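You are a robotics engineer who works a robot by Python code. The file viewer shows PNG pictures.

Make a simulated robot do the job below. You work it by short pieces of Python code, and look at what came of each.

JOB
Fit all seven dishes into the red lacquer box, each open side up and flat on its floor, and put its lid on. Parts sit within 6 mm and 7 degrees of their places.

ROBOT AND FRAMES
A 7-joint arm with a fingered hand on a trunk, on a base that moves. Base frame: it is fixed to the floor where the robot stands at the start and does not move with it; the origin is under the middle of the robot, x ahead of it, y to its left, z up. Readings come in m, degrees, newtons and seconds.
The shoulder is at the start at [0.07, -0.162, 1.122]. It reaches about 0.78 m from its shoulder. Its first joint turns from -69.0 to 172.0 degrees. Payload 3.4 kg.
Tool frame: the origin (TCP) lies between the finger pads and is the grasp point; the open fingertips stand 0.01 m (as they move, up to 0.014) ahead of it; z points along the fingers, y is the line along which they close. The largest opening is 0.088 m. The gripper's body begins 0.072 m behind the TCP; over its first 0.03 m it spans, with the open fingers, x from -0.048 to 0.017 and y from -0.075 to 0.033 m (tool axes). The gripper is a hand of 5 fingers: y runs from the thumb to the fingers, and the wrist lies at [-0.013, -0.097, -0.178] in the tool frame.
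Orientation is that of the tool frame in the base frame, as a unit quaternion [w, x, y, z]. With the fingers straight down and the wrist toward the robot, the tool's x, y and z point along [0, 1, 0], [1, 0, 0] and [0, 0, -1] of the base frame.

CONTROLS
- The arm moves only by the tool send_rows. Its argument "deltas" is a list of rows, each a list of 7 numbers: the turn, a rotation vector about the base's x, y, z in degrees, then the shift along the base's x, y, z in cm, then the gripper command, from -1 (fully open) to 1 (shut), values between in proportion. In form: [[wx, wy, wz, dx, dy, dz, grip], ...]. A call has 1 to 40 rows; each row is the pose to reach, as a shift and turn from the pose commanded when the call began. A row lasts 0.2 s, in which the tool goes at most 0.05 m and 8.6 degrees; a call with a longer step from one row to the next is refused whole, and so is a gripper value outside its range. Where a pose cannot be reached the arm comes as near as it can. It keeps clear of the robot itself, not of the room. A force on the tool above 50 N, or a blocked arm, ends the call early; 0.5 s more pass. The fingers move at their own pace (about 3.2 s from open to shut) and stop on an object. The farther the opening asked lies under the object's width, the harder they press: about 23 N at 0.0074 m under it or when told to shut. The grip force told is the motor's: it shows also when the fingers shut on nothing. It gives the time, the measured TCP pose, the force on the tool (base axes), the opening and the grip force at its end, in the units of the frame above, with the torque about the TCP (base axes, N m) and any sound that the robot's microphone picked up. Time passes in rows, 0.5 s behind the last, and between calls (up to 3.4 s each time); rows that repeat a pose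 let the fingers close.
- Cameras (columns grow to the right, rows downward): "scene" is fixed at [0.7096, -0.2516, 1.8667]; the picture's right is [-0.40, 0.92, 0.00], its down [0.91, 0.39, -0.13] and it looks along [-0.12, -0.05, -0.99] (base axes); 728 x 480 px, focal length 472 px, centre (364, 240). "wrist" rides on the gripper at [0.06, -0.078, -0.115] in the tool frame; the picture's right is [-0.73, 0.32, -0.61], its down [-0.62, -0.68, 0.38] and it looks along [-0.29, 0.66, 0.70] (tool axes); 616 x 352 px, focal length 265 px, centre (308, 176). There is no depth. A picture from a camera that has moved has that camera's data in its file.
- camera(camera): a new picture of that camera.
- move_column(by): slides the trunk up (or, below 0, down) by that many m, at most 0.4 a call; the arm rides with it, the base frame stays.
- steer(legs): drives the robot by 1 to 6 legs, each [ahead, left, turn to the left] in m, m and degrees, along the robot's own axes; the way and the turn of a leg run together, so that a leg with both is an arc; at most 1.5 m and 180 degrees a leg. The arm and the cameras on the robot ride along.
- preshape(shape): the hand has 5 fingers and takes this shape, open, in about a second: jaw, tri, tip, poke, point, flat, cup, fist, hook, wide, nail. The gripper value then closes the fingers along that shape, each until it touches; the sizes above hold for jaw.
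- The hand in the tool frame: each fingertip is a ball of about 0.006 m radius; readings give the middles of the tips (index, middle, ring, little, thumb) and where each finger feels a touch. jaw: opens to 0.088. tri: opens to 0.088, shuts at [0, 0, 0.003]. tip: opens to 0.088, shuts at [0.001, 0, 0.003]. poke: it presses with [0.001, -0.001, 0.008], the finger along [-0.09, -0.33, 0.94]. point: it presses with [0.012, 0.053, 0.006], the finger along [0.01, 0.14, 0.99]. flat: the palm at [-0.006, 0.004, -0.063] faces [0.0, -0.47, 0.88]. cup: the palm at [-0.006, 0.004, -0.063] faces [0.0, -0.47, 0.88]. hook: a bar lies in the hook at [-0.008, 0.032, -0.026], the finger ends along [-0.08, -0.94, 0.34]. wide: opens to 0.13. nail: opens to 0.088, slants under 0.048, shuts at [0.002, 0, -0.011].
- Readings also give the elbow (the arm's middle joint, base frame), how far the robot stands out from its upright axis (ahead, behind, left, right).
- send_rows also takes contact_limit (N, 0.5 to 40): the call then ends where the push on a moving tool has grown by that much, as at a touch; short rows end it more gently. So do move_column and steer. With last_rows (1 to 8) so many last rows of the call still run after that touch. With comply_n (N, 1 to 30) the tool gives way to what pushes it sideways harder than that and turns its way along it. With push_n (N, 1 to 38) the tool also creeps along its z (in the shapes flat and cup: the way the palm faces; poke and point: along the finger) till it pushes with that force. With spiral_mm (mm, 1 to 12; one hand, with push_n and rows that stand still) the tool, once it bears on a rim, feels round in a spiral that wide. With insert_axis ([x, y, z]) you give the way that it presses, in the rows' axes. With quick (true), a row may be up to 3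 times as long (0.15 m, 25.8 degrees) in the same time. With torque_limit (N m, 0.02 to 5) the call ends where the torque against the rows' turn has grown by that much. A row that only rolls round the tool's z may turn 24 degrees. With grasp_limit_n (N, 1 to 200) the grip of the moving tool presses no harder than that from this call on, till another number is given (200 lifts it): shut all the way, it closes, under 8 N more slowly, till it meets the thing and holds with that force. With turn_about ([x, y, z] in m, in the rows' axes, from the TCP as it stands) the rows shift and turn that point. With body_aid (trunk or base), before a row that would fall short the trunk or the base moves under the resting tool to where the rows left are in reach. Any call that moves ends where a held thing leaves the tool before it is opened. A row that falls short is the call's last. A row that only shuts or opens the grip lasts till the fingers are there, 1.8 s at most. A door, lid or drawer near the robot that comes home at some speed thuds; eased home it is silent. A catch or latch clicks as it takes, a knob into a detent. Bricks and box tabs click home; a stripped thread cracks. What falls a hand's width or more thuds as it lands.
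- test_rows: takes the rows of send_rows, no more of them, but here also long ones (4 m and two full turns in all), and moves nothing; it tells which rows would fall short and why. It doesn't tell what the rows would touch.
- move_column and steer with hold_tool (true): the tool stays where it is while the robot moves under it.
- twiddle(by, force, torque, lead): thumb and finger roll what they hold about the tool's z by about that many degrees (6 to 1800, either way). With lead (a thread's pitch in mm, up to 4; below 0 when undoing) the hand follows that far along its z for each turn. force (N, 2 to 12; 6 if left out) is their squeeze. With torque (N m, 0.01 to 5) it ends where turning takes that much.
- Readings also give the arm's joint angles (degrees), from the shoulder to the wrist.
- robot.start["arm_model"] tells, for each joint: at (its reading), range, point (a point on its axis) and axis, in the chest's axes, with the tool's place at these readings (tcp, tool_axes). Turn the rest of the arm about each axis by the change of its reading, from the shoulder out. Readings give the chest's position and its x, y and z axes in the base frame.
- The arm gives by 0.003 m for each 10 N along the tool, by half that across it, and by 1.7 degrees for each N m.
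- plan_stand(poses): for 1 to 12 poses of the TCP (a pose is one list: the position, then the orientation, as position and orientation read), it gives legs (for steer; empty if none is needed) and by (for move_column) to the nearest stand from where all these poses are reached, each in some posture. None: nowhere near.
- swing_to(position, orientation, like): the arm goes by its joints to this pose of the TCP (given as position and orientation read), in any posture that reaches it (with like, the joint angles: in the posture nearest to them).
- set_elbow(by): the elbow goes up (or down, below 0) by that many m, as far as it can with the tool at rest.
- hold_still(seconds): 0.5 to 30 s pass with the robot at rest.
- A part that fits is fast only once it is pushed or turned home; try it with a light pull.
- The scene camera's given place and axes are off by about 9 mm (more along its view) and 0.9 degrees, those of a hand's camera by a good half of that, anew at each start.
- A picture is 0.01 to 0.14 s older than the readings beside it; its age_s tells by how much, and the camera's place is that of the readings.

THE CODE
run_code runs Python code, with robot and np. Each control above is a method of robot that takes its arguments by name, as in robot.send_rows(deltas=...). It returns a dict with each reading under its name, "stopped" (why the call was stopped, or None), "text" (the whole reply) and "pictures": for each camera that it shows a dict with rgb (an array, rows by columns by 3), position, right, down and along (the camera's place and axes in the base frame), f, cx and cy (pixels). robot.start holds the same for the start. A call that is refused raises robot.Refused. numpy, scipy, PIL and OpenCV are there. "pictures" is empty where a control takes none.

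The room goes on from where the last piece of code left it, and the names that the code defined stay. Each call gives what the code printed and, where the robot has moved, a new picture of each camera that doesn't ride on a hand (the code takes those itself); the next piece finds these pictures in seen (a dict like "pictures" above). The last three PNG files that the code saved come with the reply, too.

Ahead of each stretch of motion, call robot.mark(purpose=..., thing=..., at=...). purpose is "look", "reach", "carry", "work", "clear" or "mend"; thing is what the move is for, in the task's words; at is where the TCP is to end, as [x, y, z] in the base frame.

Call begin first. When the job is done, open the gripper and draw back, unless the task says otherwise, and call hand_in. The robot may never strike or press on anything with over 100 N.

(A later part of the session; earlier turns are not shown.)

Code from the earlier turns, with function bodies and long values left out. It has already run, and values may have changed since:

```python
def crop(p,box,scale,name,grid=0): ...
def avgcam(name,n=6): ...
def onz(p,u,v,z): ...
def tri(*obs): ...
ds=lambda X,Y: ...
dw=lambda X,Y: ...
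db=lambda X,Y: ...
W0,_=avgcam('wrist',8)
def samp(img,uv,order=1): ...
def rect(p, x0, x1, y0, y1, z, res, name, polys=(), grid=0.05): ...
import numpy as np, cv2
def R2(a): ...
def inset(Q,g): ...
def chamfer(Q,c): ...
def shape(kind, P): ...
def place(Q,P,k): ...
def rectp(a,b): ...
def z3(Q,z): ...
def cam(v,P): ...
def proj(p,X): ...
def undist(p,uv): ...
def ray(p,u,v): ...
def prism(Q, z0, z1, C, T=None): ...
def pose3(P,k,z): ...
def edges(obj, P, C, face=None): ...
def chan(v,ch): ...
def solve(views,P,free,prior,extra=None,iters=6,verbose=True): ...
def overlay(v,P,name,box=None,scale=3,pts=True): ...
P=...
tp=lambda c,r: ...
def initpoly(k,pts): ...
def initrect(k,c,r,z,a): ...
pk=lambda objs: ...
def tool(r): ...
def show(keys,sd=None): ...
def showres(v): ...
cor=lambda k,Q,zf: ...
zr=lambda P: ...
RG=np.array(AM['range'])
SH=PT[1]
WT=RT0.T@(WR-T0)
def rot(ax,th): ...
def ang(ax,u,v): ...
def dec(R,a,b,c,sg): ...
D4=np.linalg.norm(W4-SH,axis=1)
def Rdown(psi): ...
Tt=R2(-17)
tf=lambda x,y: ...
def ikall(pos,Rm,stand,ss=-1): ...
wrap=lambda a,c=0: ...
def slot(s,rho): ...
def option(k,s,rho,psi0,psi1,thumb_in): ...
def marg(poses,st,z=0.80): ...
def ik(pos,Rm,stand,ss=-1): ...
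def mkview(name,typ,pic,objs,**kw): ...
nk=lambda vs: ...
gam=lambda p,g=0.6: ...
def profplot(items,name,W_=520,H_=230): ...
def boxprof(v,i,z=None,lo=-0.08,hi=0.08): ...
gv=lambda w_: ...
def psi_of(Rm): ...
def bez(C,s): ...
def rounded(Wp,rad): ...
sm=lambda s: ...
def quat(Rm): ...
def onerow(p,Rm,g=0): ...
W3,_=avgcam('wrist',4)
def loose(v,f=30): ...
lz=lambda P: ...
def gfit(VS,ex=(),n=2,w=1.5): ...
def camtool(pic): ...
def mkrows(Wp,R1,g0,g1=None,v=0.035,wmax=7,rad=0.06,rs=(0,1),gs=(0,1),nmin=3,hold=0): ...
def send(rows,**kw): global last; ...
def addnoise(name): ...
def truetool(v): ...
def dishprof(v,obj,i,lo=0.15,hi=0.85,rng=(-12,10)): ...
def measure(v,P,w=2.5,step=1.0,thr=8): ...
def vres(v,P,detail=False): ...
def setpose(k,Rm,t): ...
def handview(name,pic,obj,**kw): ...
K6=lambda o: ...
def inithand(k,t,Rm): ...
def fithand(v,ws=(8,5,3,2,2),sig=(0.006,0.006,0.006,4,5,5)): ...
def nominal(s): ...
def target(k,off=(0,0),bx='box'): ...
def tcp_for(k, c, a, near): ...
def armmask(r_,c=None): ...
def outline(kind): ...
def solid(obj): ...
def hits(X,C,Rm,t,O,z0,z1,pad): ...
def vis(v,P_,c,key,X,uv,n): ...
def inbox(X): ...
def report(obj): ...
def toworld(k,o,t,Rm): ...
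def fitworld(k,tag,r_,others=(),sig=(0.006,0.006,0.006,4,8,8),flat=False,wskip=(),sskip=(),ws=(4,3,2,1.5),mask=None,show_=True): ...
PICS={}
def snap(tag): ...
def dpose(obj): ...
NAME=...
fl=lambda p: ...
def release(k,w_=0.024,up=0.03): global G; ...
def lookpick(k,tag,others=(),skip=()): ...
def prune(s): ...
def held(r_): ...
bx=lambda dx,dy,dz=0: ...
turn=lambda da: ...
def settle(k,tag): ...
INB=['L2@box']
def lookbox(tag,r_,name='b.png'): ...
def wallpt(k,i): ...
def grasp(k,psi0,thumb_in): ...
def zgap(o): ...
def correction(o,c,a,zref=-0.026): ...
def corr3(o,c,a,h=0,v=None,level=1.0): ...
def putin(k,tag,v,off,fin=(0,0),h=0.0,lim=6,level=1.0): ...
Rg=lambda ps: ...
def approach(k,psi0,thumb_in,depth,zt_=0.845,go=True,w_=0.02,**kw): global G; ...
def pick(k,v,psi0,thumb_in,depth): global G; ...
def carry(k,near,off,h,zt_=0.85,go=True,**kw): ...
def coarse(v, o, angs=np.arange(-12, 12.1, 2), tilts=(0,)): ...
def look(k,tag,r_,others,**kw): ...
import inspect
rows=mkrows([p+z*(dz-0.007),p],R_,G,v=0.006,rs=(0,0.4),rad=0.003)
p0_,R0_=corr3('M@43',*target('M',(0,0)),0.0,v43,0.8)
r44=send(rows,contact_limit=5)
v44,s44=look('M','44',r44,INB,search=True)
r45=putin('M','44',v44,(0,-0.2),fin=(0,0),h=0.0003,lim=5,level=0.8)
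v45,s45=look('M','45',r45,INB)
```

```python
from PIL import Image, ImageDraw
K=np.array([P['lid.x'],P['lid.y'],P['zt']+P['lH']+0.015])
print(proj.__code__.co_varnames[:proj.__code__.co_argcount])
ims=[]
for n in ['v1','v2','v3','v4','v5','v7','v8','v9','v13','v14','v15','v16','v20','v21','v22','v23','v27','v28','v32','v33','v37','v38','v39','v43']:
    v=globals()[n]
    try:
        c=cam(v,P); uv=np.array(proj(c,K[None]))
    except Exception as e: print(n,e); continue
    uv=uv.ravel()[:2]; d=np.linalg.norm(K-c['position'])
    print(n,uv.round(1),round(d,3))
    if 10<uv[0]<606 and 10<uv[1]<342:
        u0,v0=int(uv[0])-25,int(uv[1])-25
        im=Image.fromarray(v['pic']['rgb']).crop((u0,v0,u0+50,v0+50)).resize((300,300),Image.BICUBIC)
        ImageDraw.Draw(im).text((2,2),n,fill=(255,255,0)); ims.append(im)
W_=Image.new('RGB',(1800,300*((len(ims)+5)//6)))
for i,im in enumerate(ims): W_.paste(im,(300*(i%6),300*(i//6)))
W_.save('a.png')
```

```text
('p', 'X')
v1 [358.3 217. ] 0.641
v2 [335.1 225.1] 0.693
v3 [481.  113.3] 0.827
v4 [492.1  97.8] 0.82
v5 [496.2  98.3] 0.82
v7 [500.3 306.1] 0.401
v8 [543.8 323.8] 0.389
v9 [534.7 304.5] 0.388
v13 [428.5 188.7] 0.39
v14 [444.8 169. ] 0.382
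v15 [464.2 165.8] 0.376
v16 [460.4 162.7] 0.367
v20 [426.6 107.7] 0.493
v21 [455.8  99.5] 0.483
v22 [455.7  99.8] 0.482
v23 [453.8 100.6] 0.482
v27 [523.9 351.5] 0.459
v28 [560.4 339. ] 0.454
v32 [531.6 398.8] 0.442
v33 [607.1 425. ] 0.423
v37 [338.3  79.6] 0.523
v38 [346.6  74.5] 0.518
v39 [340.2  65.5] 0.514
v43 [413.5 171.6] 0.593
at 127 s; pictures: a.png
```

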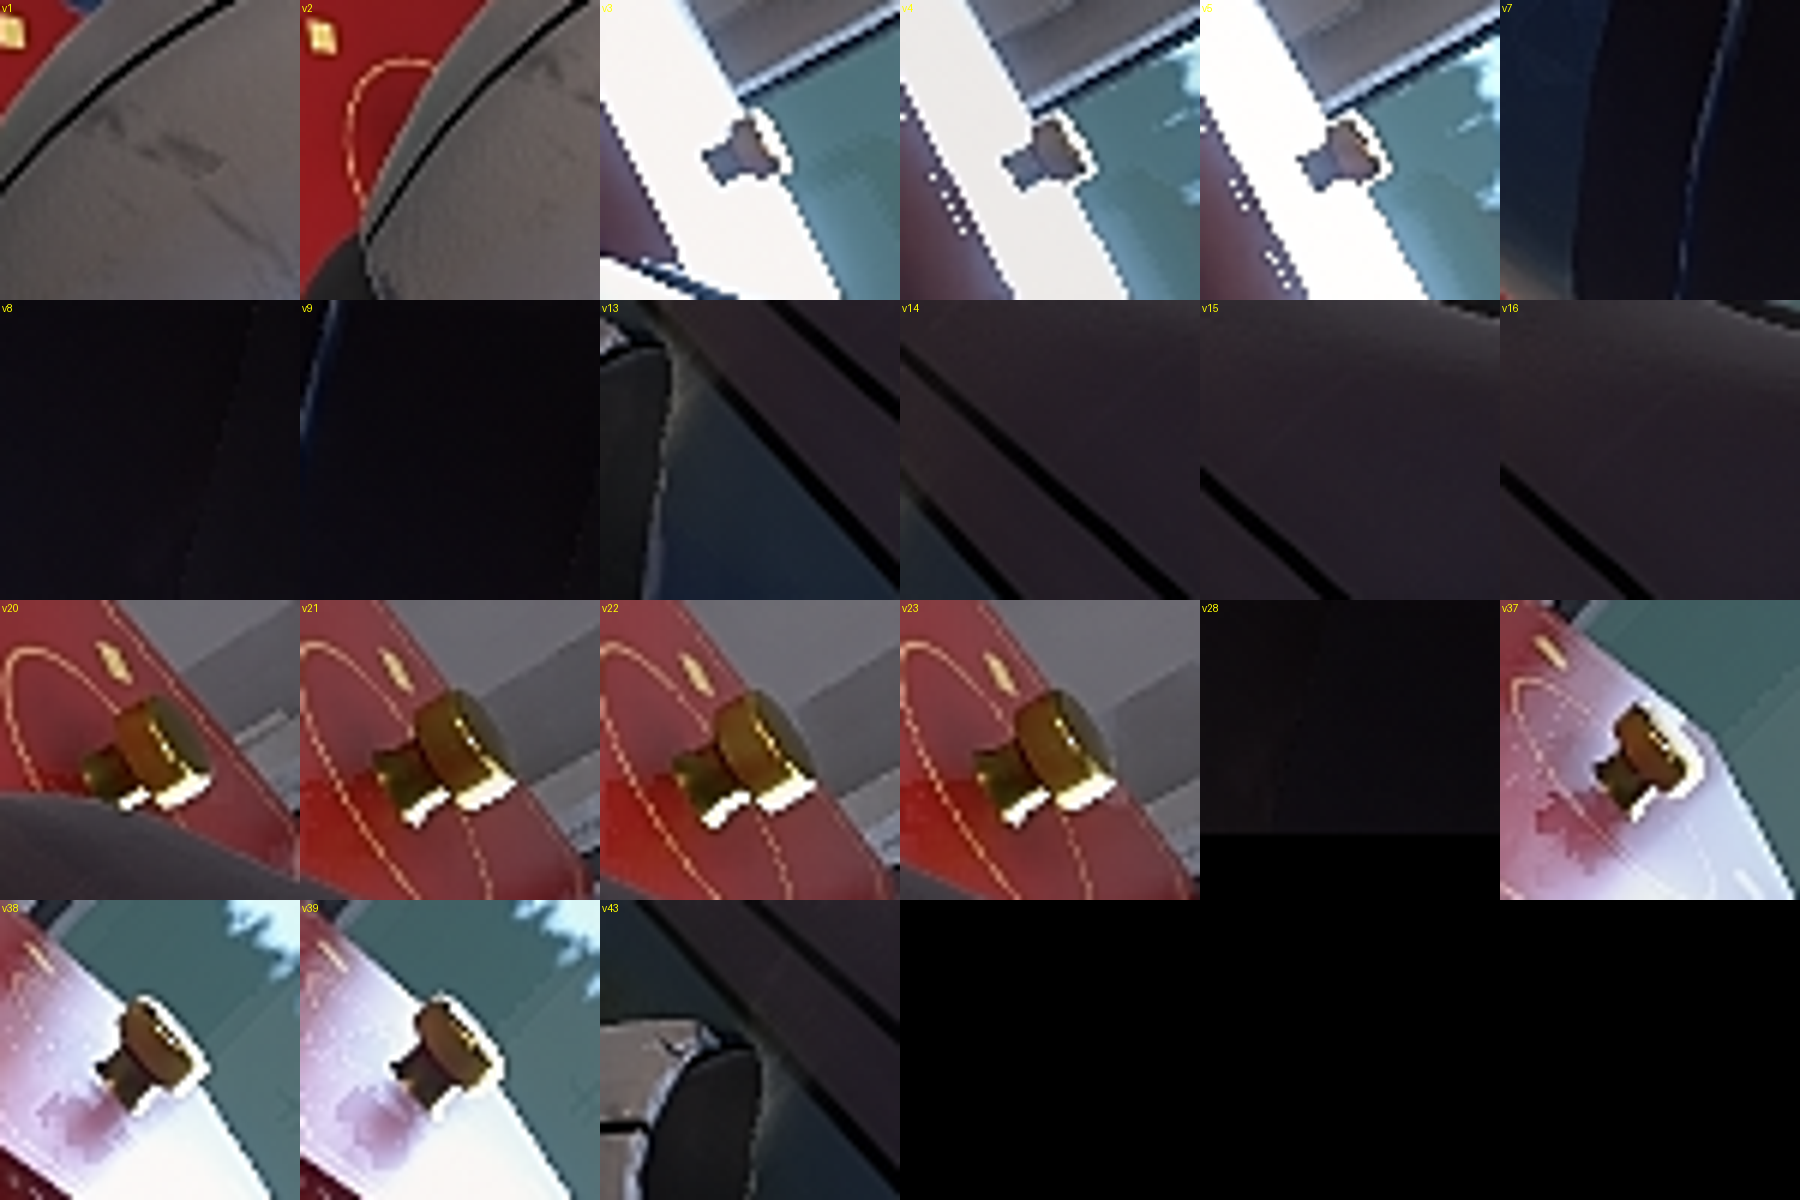

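```python
def knobov(v,prof,c0=None,sc=14,half=22,Rl=np.eye(3)):
    c=cam(v,P); c0=np.array([P['lid.x'],P['lid.y'],P['zt']+P['lH']]) if c0 is None else c0
    uv=np.array(proj(c,(c0+[0,0,0.015])[None])).ravel()[:2]; u0,v0=int(uv[0])-half,int(uv[1])-half
    im=Image.fromarray(v['pic']['rgb']).crop((u0,v0,u0+2*half,v0+2*half)).resize((2*half*sc,2*half*sc),Image.BICUBIC); d=ImageDraw.Draw(im)
    t=np.linspace(0,2*np.pi,60)
    for r_,h_ in prof:
        X=c0+np.stack([r_*np.cos(t),r_*np.sin(t),0*t+h_],1)@Rl.T; q=np.array(proj(c,X)); q=q if q.shape[0]==60 else q.T
        d.line([((a-u0+OFFP)*sc,(b-v0+OFFP)*sc) for a,b in q[:,:2]],fill=(0,255,255))
    return im
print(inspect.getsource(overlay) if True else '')
```

```text
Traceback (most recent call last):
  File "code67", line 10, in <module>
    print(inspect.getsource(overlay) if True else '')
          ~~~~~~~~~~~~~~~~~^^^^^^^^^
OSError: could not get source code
at 127 s; pictures: none, as the robot has not moved
```

```python
OFFP=0.0
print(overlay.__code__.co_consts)
prof=[(0.0115,0),(0.009,0.008),(0.016,0.018),(0.016,0.030)]
ims=[knobov(globals()[n],prof) for n in ['v20','v21','v23','v37','v38','v39']]
W_=Image.new('RGB',(616*3,616*2))
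for i,im in enumerate(ims): W_.paste(im,(616*(i%3),616*(i//3)))
W_.save('a.png')
knobov(s45,prof).save('b.png')
```

```text
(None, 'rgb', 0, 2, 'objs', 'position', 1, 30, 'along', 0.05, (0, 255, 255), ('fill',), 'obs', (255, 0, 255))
at 127 s; pictures: a.png, b.png
```

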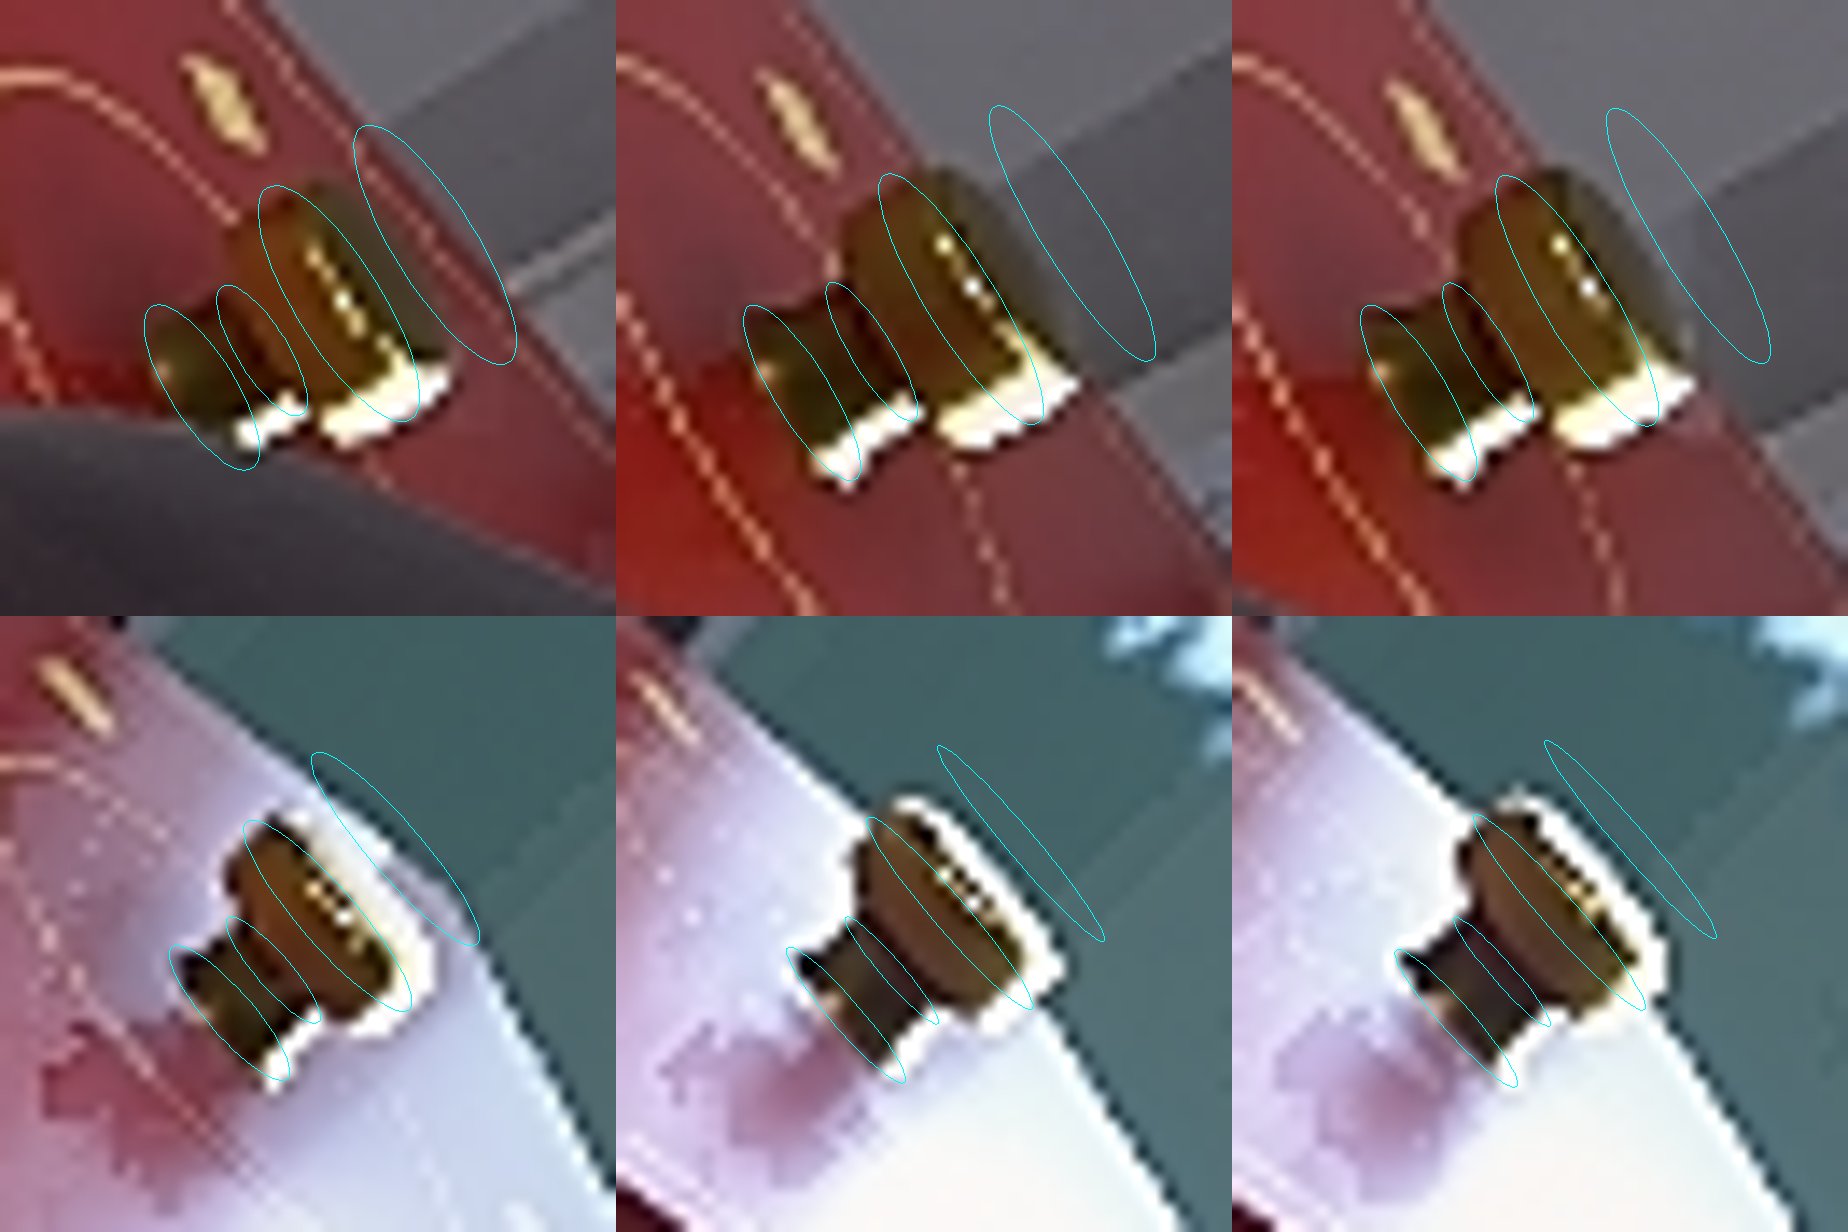

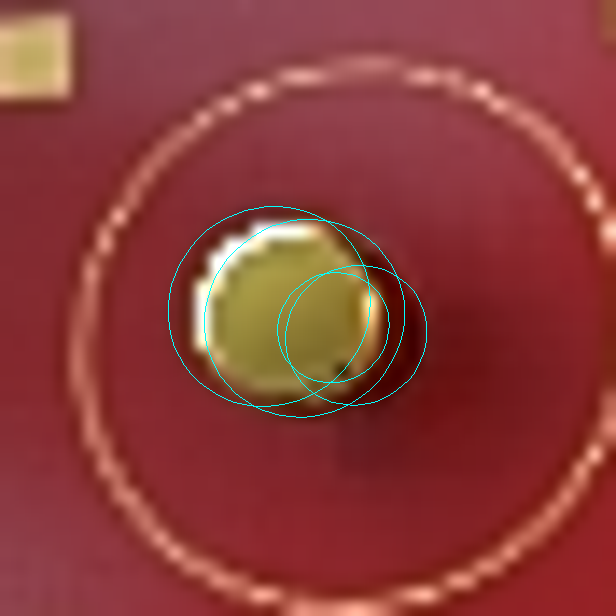

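```python
prof=[(0.011,0),(0.008,0.005),(0.015,0.0125),(0.015,0.022)]
ims=[knobov(globals()[n],prof) for n in ['v20','v21','v23','v37','v38','v39']]
W_=Image.new('RGB',(616*3,616*2))
for i,im in enumerate(ims): W_.paste(im,(616*(i%3),616*(i//3)))
W_.save('a.png')
knobov(s45,prof).save('b.png')
```

```text
at 127 s; pictures: a.png, b.png
```

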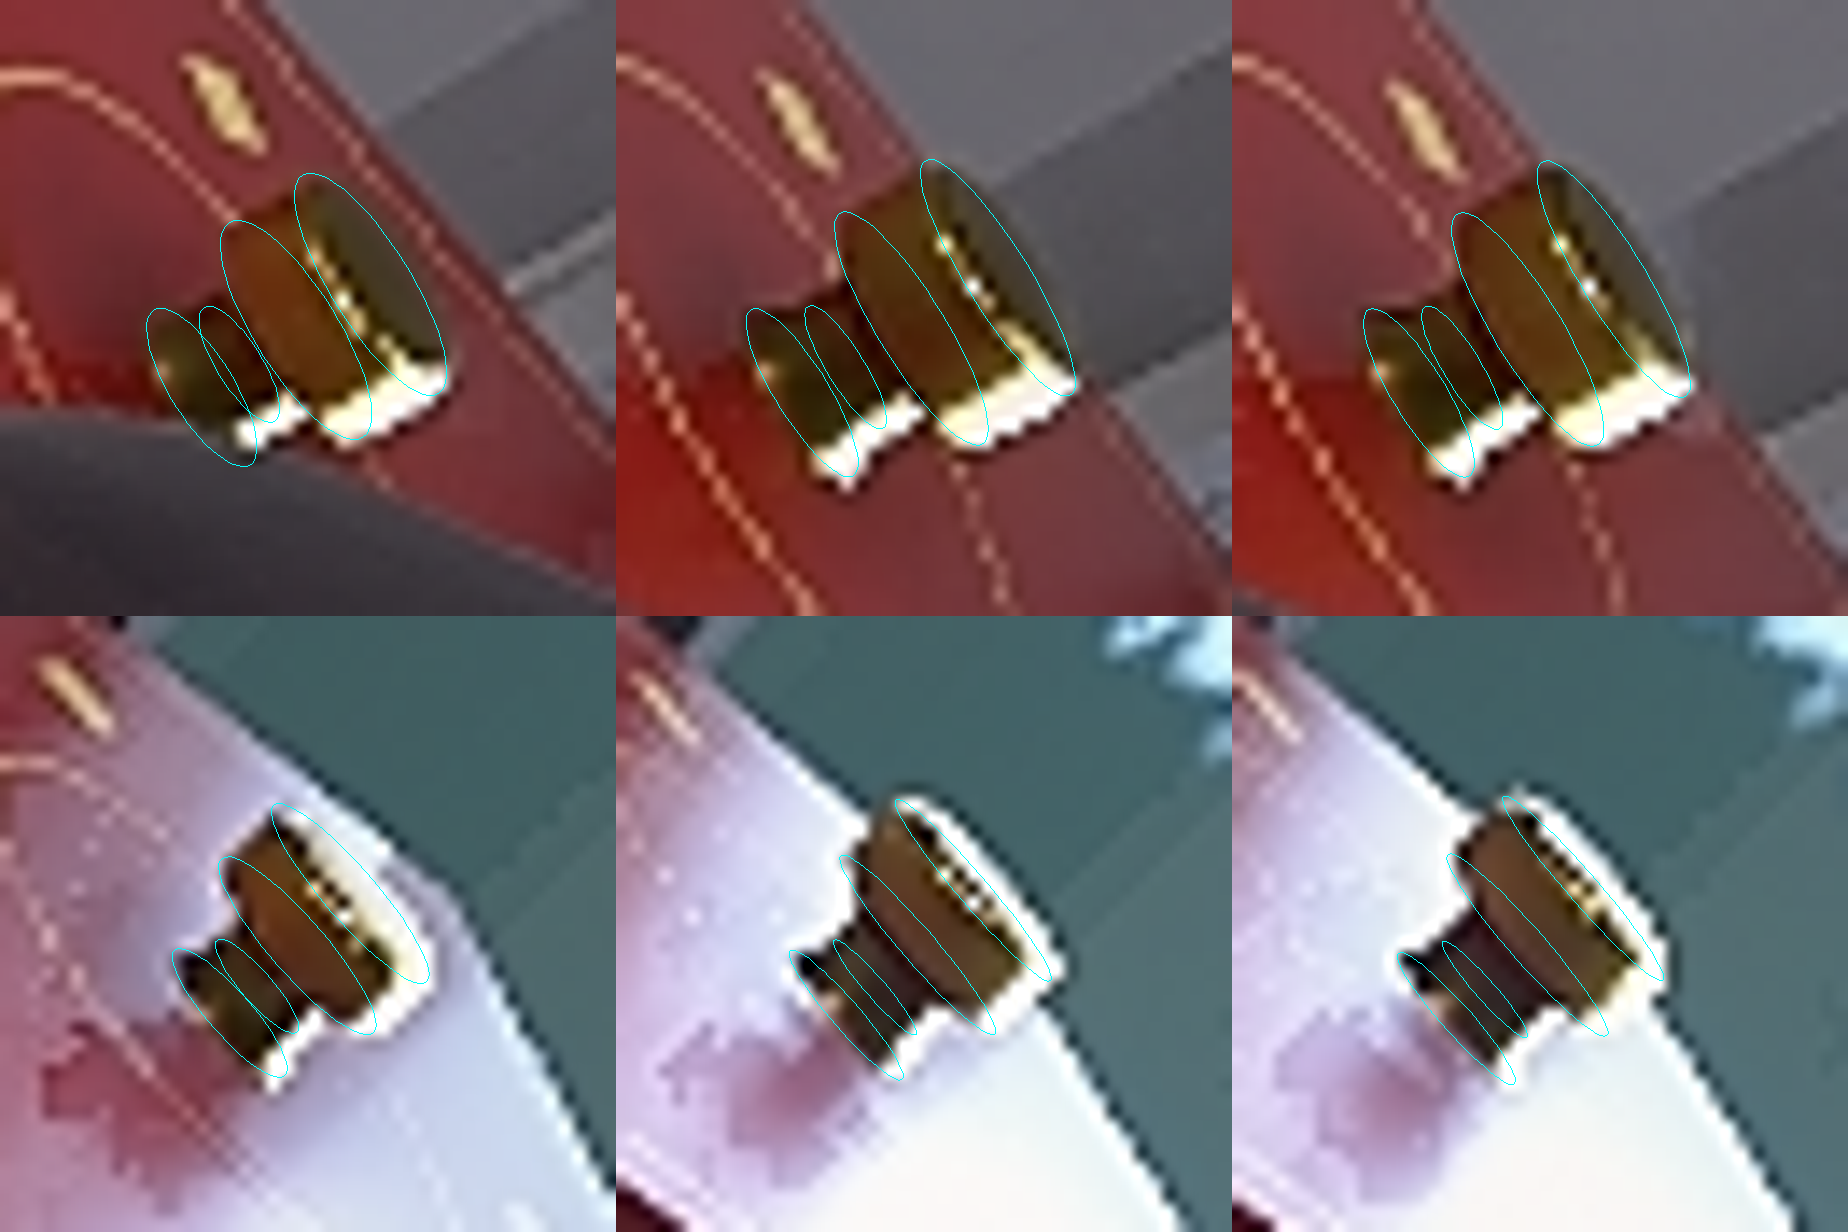

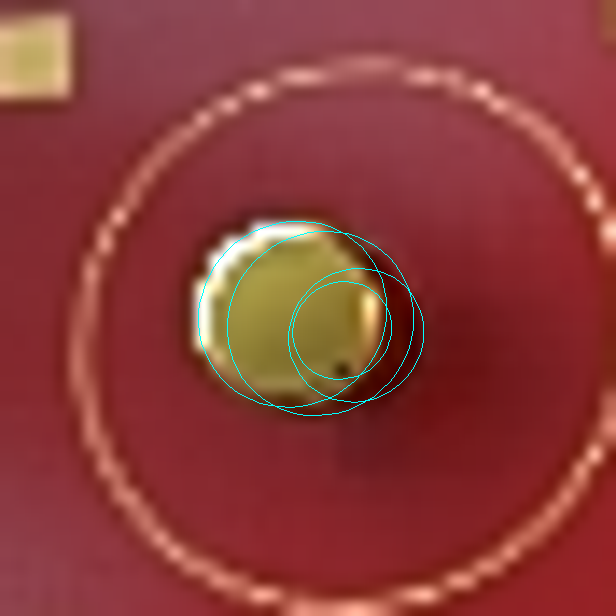

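```python
print(r45['text'])
L=np.array([P['lid.x'],P['lid.y']]); B=np.array([P['box.x'],P['box.y']])
print(Tt.T@np.array([0.1973,-0.0202]))
import time
t0=time.time(); print(ik((*B,0.83),Rdown(-20),(0.1973,-0.0202,-4.9,1.2027))); print(time.time()-t0)
for ps in(-60,-45,-30,-15):
    print(ps,robot.plan_stand(poses=[[*L,0.816,*quat(Rdown(ps))],[*L,0.88,*quat(Rdown(ps))],[*B,0.88,*quat(Rdown(ps+3))],[*B,0.825,*quat(Rdown(ps+3))]])['text'])
```

```text
clock: 126.8
position: [0.4335, -0.4582, 0.7954]
orientation: [0.123, 0.797, 0.585, 0.092]
force: [1.3, -1.1, 0.9]
moment: [0.02, 0.03, 0.01]
grip_width: 0.0
grip_force: 23.1
shape: tri
fingertips: [[0.0074, 0.0037, 0.0031], [-0.0074, 0.0045, 0.0041], [-0.0208, -0.0041, -0.0541], [-0.0303, -0.0041, -0.0591], [0.0004, -0.006, 0.0018]]
touch: [[0.0083, 0.001, 0.0023], [-0.0067, 0.0006, 0.0028], -, -, [0.0016, -0.003, 0.0031]]
joint angles: [-53.2, 36.4, 26.6, 113.8, 26.9, -18.0, 21.9]
elbow: [0.058, -0.3632, 1.0363]
joints allow a turn about the tool's z of: [40.0, -20.0]
trunk travel left (down, up): [-0.688, 0.252]
robot x, y, heading: [0.1973, -0.0202, -4.9]
stands out: [0.304, 0.261, 0.261, 0.47]
chest position: [0.1944, -0.0198, 1.2027]
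chest axes: [[0.9964, -0.0845, 0.0007], [0.0845, 0.9964, 0.0022], [-0.0009, -0.0022, 1.0]]
[0.1946 0.0384]
(np.float64(34.39690146948715), array([-31.3279,  56.3783,  24.7627,  96.6616,  54.4939, -46.6031,  10.0629]), array([ 0.1699, -0.4425,  1.0527]))
0.002475261688232422
-60 legs: [[-0.075, -0.6, 0.0], [0.0, 0.0, 60.0]]
by: -0.1
-45 legs: [[-0.075, -0.525, 0.0], [0.0, 0.0, 30.0]]
by: -0.2
-30 legs: [[-0.075, -0.525, 0.0], [0.0, 0.0, 30.0]]
by: -0.2
-15 legs: [[-0.075, -0.525, 0.0], [0.0, 0.0, 30.0]]
by: -0.2
at 127 s; pictures: scene
```

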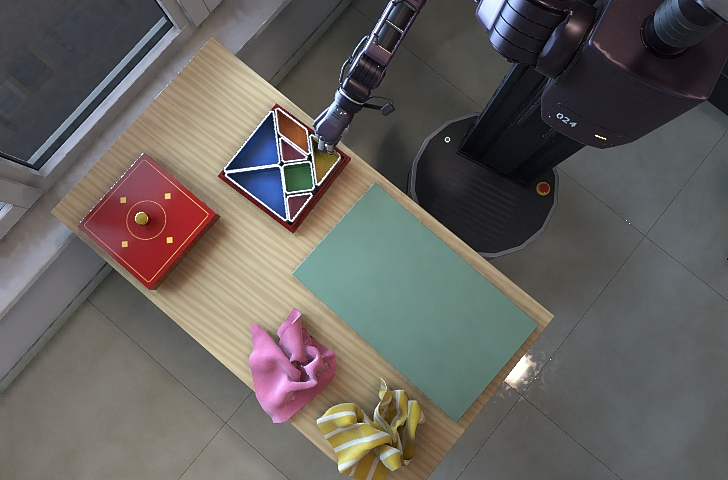

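```python
print(RG,SH,D4.max())
res=[]
def stretch(pos,Rm,st):
    x,y,h,cz=st; Bm=rot(np.array([0,0,1.]),np.radians(h)); return np.linalg.norm(Bm.T@(np.array(pos)+Rm@WT-[x,y,cz])-SH)
for xt in(0.195,0.22):
  for yt in(-0.15,-0.2,-0.25,-0.3,-0.35):
    for hd in(-17,-4.9,5,15,25):
      for cz in(1.2027,1.1):
        st=(*tf(xt,yt),hd,cz); best=None
        for ps in range(-70,21,5):
            rr=[ik((*L,0.816),Rdown(ps),st),ik((*L,0.88),Rdown(ps),st),ik((*B,0.88),Rdown(ps+3),st),ik((*B,0.825),Rdown(ps+3),st)]
            if any(r is None for r in rr): continue
            m=min(r[0] for r in rr)
            if best is None or m>best[0]: best=(m,ps,[round(r[0]) for r in rr],round(stretch((*L,0.816),Rdown(ps),st),3))
        if best and best[0]>0: print(xt,yt,hd,cz,round(best[0],1),best[1:])
```

```text
[[ -66.  170.]
 [ -23.  147.]
 [-147.  147.]
 [   2.  144.]
 [-164.  164.]
 [ -81.   81.]
 [-172.  172.]] [ 0.0706 -0.1589  0.0004] 0.5713614935459809
0.195 -0.25 5 1.1 1.3 (-10, [22, 33, 1, 5], np.float64(0.569))
0.195 -0.25 15 1.1 0.4 (0, [20, 32, 0, 4], np.float64(0.571))
0.195 -0.25 25 1.2027 3.0 (-30, [20, 42, 3, 9], np.float64(0.57))
0.195 -0.3 -4.9 1.1 6.8 (-25, [27, 35, 7, 8], np.float64(0.566))
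0.195 -0.3 5 1.1 3.3 (5, [20, 32, 3, 7], np.float64(0.571))
0.195 -0.3 15 1.2027 5.3 (-15, [23, 43, 5, 13], np.float64(0.569))
0.195 -0.3 15 1.1 0.6 (10, [27, 34, 1, 4], np.float64(0.566))
0.195 -0.3 25 1.2027 3.4 (-10, [26, 44, 3, 12], np.float64(0.567))
0.195 -0.3 25 1.1 0.2 (15, [23, 29, 0, 4], np.float64(0.569))
0.195 -0.35 -4.9 1.1 9.6 (-15, [30, 37, 10, 12], np.float64(0.564))
0.195 -0.35 5 1.2027 5.6 (-20, [19, 42, 6, 8], np.float64(0.571))
0.195 -0.35 5 1.1 5.1 (10, [28, 36, 5, 8], np.float64(0.565))
0.195 -0.35 15 1.2027 7.4 (0, [21, 42, 7, 15], np.float64(0.57))
0.195 -0.35 15 1.1 2.7 (20, [28, 31, 3, 6], np.float64(0.566))
0.195 -0.35 25 1.2027 5.0 (5, [24, 44, 5, 13], np.float64(0.568))
0.22 -0.15 15 1.1 0.2 (-20, [20, 32, 0, 4], np.float64(0.571))
0.22 -0.2 -4.9 1.1 0.4 (-20, [23, 34, 0, 4], np.float64(0.569))
0.22 -0.2 15 1.2027 2.6 (-30, [21, 42, 3, 11], np.float64(0.57))
0.22 -0.2 25 1.2027 2.2 (-30, [24, 44, 2, 10], np.float64(0.568))
0.22 -0.25 -4.9 1.1 2.1 (0, [18, 31, 2, 6], np.float64(0.571))
0.22 -0.25 5 1.2027 4.4 (-15, [19, 42, 4, 12], np.float64(0.571))
0.22 -0.25 5 1.1 0.5 (10, [22, 31, 1, 4], np.float64(0.57))
0.22 -0.25 15 1.2027 3.4 (-5, [18, 41, 3, 12], np.float64(0.571))
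0.22 -0.25 25 1.2027 2.7 (-5, [23, 43, 3, 11], np.float64(0.569))
0.22 -0.3 -17 1.1 9.4 (-25, [20, 32, 9, 11], np.float64(0.571))
0.22 -0.3 -4.9 1.2027 5.1 (-25, [18, 41, 5, 5], np.float64(0.571))
0.22 -0.3 -4.9 1.1 3.9 (10, [22, 33, 4, 7], np.float64(0.57))
0.22 -0.3 5 1.2027 5.8 (0, [20, 42, 6, 14], np.float64(0.571))
0.22 -0.3 5 1.1 1.6 (20, [26, 29, 2, 5], np.float64(0.567))
0.22 -0.3 15 1.2027 3.4 (5, [28, 45, 3, 12], np.float64(0.566))
0.22 -0.3 25 1.2027 2.9 (10, [24, 43, 3, 11], np.float64(0.568))
0.22 -0.35 -17 1.1 12.9 (-20, [25, 35, 13, 13], np.float64(0.568))
0.22 -0.35 -4.9 1.2027 9.7 (-10, [19, 42, 10, 11], np.float64(0.571))
0.22 -0.35 -4.9 1.1 6.3 (15, [28, 35, 6, 10], np.float64(0.566))
0.22 -0.35 5 1.2027 8.3 (10, [20, 42, 8, 16], np.float64(0.57))
0.22 -0.35 5 1.1 1.7 (20, [38, 34, 2, 5], np.float64(0.554))
0.22 -0.35 15 1.2027 6.1 (20, [19, 40, 6, 14], np.float64(0.571))
0.22 -0.35 25 1.2027 3.6 (20, [28, 40, 4, 12], np.float64(0.565))
at 127 s; pictures: none, as the robot has not moved
```

```python
res=[]
for xt in(0.20,0.22):
  for yt in(-0.2,-0.25,-0.3,-0.35,-0.4,-0.45):
    for hd in(-4.9,5,15,25,35):
      for cz,cz2 in((1.2027,1.2027),(1.13,1.2027),(1.2027,1.27)):
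        st=(*tf(xt,yt),hd,cz); st2=(*tf(xt,yt),hd,cz2); best=None
        for ps in range(-60,41,5):
            sr=stretch((*L,0.82),Rdown(ps),st)
            if sr>0.558: continue
            rr=[ik((*L,0.82),Rdown(ps),st),ik((*B,0.872),Rdown(ps+3),st2),ik((*B,0.83),Rdown(ps+3),st2)]
            if any(r is None for r in rr): continue
            m=min(r[0] for r in rr)
            if best is None or m>best[0]: best=(m,ps,round(float(sr),3),rr[1][1].round(0),(Tt.T@rr[1][2][:2]).round(2),round(float(rr[1][2][2]),2))
        if best and best[0]>3: print(xt,yt,hd,cz,cz2,round(best[0],1),*best[1:])
crop(seen['scene'],(150,0,560,260),4,'a.png')
Image.fromarray(gam(PICS['7'][0]['rgb']) if '7' in PICS else W3['rgb']).resize((1232,704)).save('b.png')
Image.fromarray(W0['rgb']).resize((1232,704)).save('c.png')
```

```text
-29.  68. -14. 129.   6. -61.  82.] [ 0.52 -0.66] 1.15
0.2 -0.35 35 1.13 1.2027 6.1 15 0.553 [-60.  45.  37. 138.  32. -56.  38.] [ 0.45 -0.67] 1.08
0.2 -0.35 35 1.2027 1.27 13.6 0 0.556 [-52.  47.  17. 130.   9. -58.  64.] [ 0.46 -0.65] 1.12
0.2 -0.4 5 1.13 1.2027 15.4 5 0.554 [  90.   50. -127.  129.   22.  -63.  103.] [ 0.61 -0.64] 1.19
0.2 -0.4 15 1.2027 1.2027 9.8 0 0.556 [  89.   62. -129.  134.   19.  -69.  108.] [ 0.62 -0.63] 1.18
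0.2 -0.4 15 1.13 1.2027 12.2 20 0.556 [ 54.  73. -88. 132.  24. -56.  71.] [ 0.58 -0.69] 1.14
0.2 -0.4 15 1.2027 1.27 15.0 0 0.556 [  75.   58. -127.  124.    9.  -66.  114.] [ 0.62 -0.62] 1.21
0.2 -0.4 25 1.2027 1.2027 6.7 10 0.556 [  2.  80. -38. 137.  18. -64.  82.] [ 0.58 -0.68] 1.14
0.2 -0.4 25 1.13 1.2027 9.6 25 0.554 [-22.  81. -12. 134.  25. -50.  62.] [ 0.57 -0.69] 1.14
0.2 -0.4 25 1.2027 1.27 17.0 10 0.556 [ -5.  70. -37. 127.   9. -59.  78.] [ 0.56 -0.67] 1.15
0.2 -0.4 35 1.2027 1.2027 4.3 10 0.554 [-58.  68.  23. 140.  18. -62.  74.] [ 0.55 -0.68] 1.12
0.2 -0.4 35 1.13 1.2027 7.5 25 0.552 [-55.  57.  29. 136.  32. -54.  42.] [ 0.51 -0.7 ] 1.09
0.2 -0.4 35 1.2027 1.27 14.8 10 0.554 [-43.  65.   0. 129.   6. -56.  78.] [ 0.55 -0.67] 1.16
0.2 -0.45 5 1.13 1.2027 19.4 10 0.556 [  90.   40. -126.  124.   26.  -62.  102.] [ 0.63 -0.65] 1.19
0.2 -0.45 15 1.2027 1.2027 12.6 5 0.556 [  90.   53. -128.  130.   23.  -68.  109.] [ 0.64 -0.64] 1.18
0.2 -0.45 15 1.13 1.2027 16.2 25 0.556 [ 67.  64. -99. 128.  26. -56.  72.] [ 0.61 -0.7 ] 1.14
0.2 -0.45 15 1.2027 1.27 16.1 5 0.556 [  78.   49. -127.  120.   13.  -65.  113.] [ 0.64 -0.62] 1.21
0.2 -0.45 25 1.2027 1.2027 10.0 15 0.554 [ 48.  75. -82. 134.  20. -65.  83.] [ 0.61 -0.68] 1.14
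0.2 -0.45 25 1.13 1.2027 12.6 30 0.552 [ 38.  78. -71. 131.  26. -52.  65.] [ 0.6 -0.7] 1.14
0.2 -0.45 25 1.2027 1.27 20.0 15 0.554 [ 22.  67. -62. 124.  11. -61.  79.] [ 0.59 -0.68] 1.14
0.2 -0.45 35 1.2027 1.2027 7.3 20 0.556 [-37.  79.   2. 137.  19. -59.  76.] [ 0.6  -0.69] 1.14
0.2 -0.45 35 1.13 1.2027 10.8 35 0.555 [-51.  77.  17. 133.  29. -46.  54.] [ 0.59 -0.7 ] 1.14
0.2 -0.45 35 1.2027 1.27 17.6 20 0.556 [-23.  69. -18. 126.  10. -54.  73.] [ 0.58 -0.68] 1.15
0.22 -0.2 5 1.13 1.2027 6.2 -25 0.557 [-29.  80.  -7. 138.  17. -70.  90.] [ 0.45 -0.6 ] 1.14
0.22 -0.2 15 1.13 1.2027 5.9 -15 0.558 [-60.  53.  33. 138.  23. -61.  59.] [ 0.38 -0.59] 1.1
0.22 -0.2 25 1.13 1.2027 6.1 -15 0.557 [-59.  29.  46. 138.  30. -63.  38.] [ 0.33 -0.54] 1.05
0.22 -0.2 35 1.13 1.2027 5.6 -25 0.554 [-60.  15.  54. 138.  28. -67.  42.] [ 0.32 -0.5 ] 1.04
0.22 -0.25 -4.9 1.13 1.2027 7.9 -25 0.557 [  94.   57. -136.  135.   21.  -73.  119.] [ 0.56 -0.59] 1.2
0.22 -0.25 5 1.13 1.2027 6.8 -5 0.557 [ -2.  80. -34. 137.  19. -61.  77.] [ 0.48 -0.64] 1.14
0.22 -0.25 15 1.13 1.2027 5.5 0 0.554 [-57.  62.  26. 139.  24. -56.  56.] [ 0.43 -0.64] 1.11
0.22 -0.25 15 1.2027 1.27 13.0 -20 0.557 [-35.  67. -10. 131.   3. -67.  90.] [ 0.47 -0.61] 1.15
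0.22 -0.25 25 1.13 1.2027 5.0 0 0.552 [-59.  38.  40. 139.  32. -59.  35.] [ 0.37 -0.6 ] 1.07
0.22 -0.25 25 1.2027 1.27 12.6 -15 0.557 [-52.  36.  23. 131.  10. -60.  55.] [ 0.38 -0.58] 1.1
0.22 -0.25 35 1.13 1.2027 6.2 0 0.557 [-59.  18.  53. 138.  41. -61.  18.] [ 0.34 -0.55] 1.04
0.22 -0.25 35 1.2027 1.27 12.4 -20 0.557 [-52.  15.  38. 132.  14. -61.  43.] [ 0.33 -0.52] 1.07
0.22 -0.3 -4.9 1.13 1.2027 10.6 -10 0.555 [  93.   51. -135.  133.   19.  -67.  111.] [ 0.58 -0.62] 1.2
0.22 -0.3 5 1.2027 1.2027 5.6 -15 0.557 [  94.   63. -138.  138.   16.  -73.  117.] [ 0.59 -0.61] 1.19
0.22 -0.3 5 1.13 1.2027 7.7 5 0.553 [ 40.  77. -75. 136.  20. -60.  74.] [ 0.52 -0.67] 1.13
0.22 -0.3 5 1.2027 1.27 10.7 -15 0.557 [  78.   59. -133.  128.    7.  -70.  122.] [ 0.6  -0.59] 1.21
0.22 -0.3 15 1.13 1.2027 6.7 15 0.556 [-50.  77.  14. 137.  24. -49.  58.] [ 0.5  -0.67] 1.14
0.22 -0.3 15 1.2027 1.27 13.5 -5 0.553 [-19.  69. -26. 130.   5. -62.  81.] [ 0.5  -0.65] 1.15
0.22 -0.3 25 1.13 1.2027 5.3 15 0.552 [-57.  48.  34. 139.  35. -55.  31.] [ 0.43 -0.65] 1.08
0.22 -0.3 25 1.2027 1.27 12.6 0 0.554 [-52.  56.  10. 131.   6. -54.  69.] [ 0.47 -0.64] 1.15
0.22 -0.3 35 1.13 1.2027 5.7 15 0.555 [-60.  27.  47. 138.  44. -57.  14.] [ 0.38 -0.61] 1.05
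0.22 -0.3 35 1.2027 1.27 12.6 0 0.557 [-52.  22.  33. 131.  21. -55.  31.] [ 0.36 -0.59] 1.08
0.22 -0.35 -4.9 1.13 1.2027 13.5 0 0.555 [  93.   43. -133.  131.   20.  -64.  108.] [ 0.6  -0.63] 1.2
0.22 -0.35 5 1.2027 1.2027 7.9 -5 0.555 [  93.   55. -135.  136.   18.  -70.  114.] [ 0.62 -0.62] 1.19
0.22 -0.35 5 1.13 1.2027 10.1 15 0.553 [ 59.  69. -94. 134.  23. -58.  71.] [ 0.56 -0.69] 1.13
0.22 -0.35 5 1.2027 1.27 13.4 -5 0.555 [  79.   51. -133.  126.    8.  -68.  118.] [ 0.62 -0.6 ] 1.21
0.22 -0.35 15 1.2027 1.2027 5.2 10 0.557 [ 18.  79. -55. 139.  18. -62.  76.] [ 0.56 -0.68] 1.13
0.22 -0.35 15 1.13 1.2027 8.4 25 0.555 [ -1.  81. -34. 136.  26. -48.  56.] [ 0.54 -0.69] 1.14
0.22 -0.35 15 1.2027 1.27 15.6 10 0.557 [  2.  69. -45. 128.   9. -57.  72.] [ 0.53 -0.67] 1.14
0.22 -0.35 25 1.2027 1.2027 3.5 15 0.557 [-60.  73.  22. 141.  18. -54.  67.] [ 0.54 -0.68] 1.14
0.22 -0.35 25 1.13 1.2027 7.4 30 0.557 [-55.  63.  26. 137.  37. -47.  32.] [ 0.5  -0.69] 1.11
0.22 -0.35 25 1.2027 1.27 14.1 15 0.557 [-41.  66.  -3. 130.   9. -49.  65.] [ 0.52 -0.67] 1.16
0.22 -0.35 35 1.13 1.2027 5.3 25 0.55 [-58.  39.  39. 139.  41. -55.  19.] [ 0.44 -0.67] 1.06
0.22 -0.35 35 1.2027 1.27 13.3 15 0.558 [-52.  35.  24. 131.  22. -51.  32.] [ 0.43 -0.65] 1.1
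0.22 -0.4 -4.9 1.13 1.2027 16.7 5 0.555 [  89.   36. -126.  126.   24.  -64.  104.] [ 0.61 -0.64] 1.18
0.22 -0.4 5 1.2027 1.2027 11.6 5 0.557 [  93.   47. -134.  132.   20.  -66.  110.] [ 0.64 -0.63] 1.2
0.22 -0.4 5 1.13 1.2027 13.3 20 0.551 [  69.   59. -102.  131.   24.  -59.   73.] [ 0.59 -0.69] 1.13
0.22 -0.4 5 1.2027 1.27 16.9 5 0.557 [  77.   46. -127.  123.   10.  -64.  109.] [ 0.63 -0.63] 1.2
0.22 -0.4 15 1.2027 1.2027 7.6 15 0.553 [ 53.  72. -89. 136.  19. -64.  79.] [ 0.6  -0.69] 1.13
0.22 -0.4 15 1.13 1.2027 10.5 30 0.551 [ 48.  75. -82. 133.  26. -50.  60.] [ 0.59 -0.7 ] 1.14
0.22 -0.4 15 1.2027 1.27 17.8 15 0.553 [ 26.  65. -69. 126.  10. -59.  74.] [ 0.57 -0.68] 1.14
0.22 -0.4 25 1.2027 1.2027 5.9 25 0.558 [-25.  80. -12. 138.  21. -53.  65.] [ 0.58 -0.7 ] 1.14
0.22 -0.4 25 1.13 1.2027 8.4 35 0.551 [-35.  79.  -0. 136.  29. -45.  50.] [ 0.58 -0.7 ] 1.14
0.22 -0.4 25 1.2027 1.27 16.2 25 0.558 [-17.  70. -25. 128.  12. -49.  61.] [ 0.56 -0.69] 1.15
0.22 -0.4 35 1.2027 1.2027 3.9 25 0.556 [-60.  60.  28. 140.  26. -53.  50.] [ 0.54 -0.7 ] 1.11
0.22 -0.4 35 1.13 1.2027 8.1 40 0.557 [-58.  55.  32. 136.  45. -48.  19.] [ 0.52 -0.7 ] 1.1
0.22 -0.4 35 1.2027 1.27 14.5 25 0.556 [-51.  62.   7. 130.  11. -45.  60.] [ 0.55 -0.68] 1.16
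0.22 -0.45 -4.9 1.13 1.2027 17.2 5 0.554 [  94.   23. -130.  121.   29.  -63.  112.] [ 0.63 -0.63] 1.2
0.22 -0.45 5 1.2027 1.2027 13.4 5 0.555 [  93.   35. -131.  127.   25.  -68.  114.] [ 0.65 -0.62] 1.2
0.22 -0.45 5 1.13 1.2027 18.0 25 0.553 [  74.   50. -106.  126.   27.  -58.   74.] [ 0.62 -0.69] 1.14
0.22 -0.45 5 1.2027 1.27 14.6 5 0.555 [  82.   33. -132.  118.   16.  -65.  117.] [ 0.65 -0.61] 1.22
0.22 -0.45 15 1.2027 1.2027 11.7 20 0.553 [  66.   62. -100.  132.   22.  -64.   81.] [ 0.63 -0.69] 1.13
0.22 -0.45 15 1.13 1.2027 14.4 35 0.551 [ 65.  66. -98. 130.  28. -51.  62.] [ 0.62 -0.7 ] 1.14
0.22 -0.45 15 1.2027 1.27 21.6 20 0.553 [  71.   55. -119.  122.    9.  -57.   96.] [ 0.65 -0.65] 1.19
0.22 -0.45 25 1.2027 1.2027 8.9 30 0.555 [ 36.  78. -71. 135.  23. -55.  68.] [ 0.62 -0.7 ] 1.14
0.22 -0.45 25 1.13 1.2027 11.3 40 0.548 [ 30.  79. -63. 133.  30. -46.  53.] [ 0.62 -0.71] 1.14
0.22 -0.45 25 1.2027 1.27 19.0 30 0.555 [ 13.  69. -54. 125.  14. -51.  63.] [ 0.6 -0.7] 1.14
0.22 -0.45 35 1.2027 1.2027 5.8 30 0.551 [-47.  77.  10. 138.  21. -53.  65.] [ 0.61 -0.7 ] 1.14
0.22 -0.45 35 1.13 1.2027 8.3 40 0.544 [-53.  76.  18. 136.  29. -44.  50.] [ 0.6  -0.71] 1.14
0.22 -0.45 35 1.2027 1.27 16.2 30 0.551 [-29.  68. -13. 128.  12. -48.  62.] [ 0.59 -0.69] 1.15
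at 127 s; pictures: a.png, b.png, c.png
```

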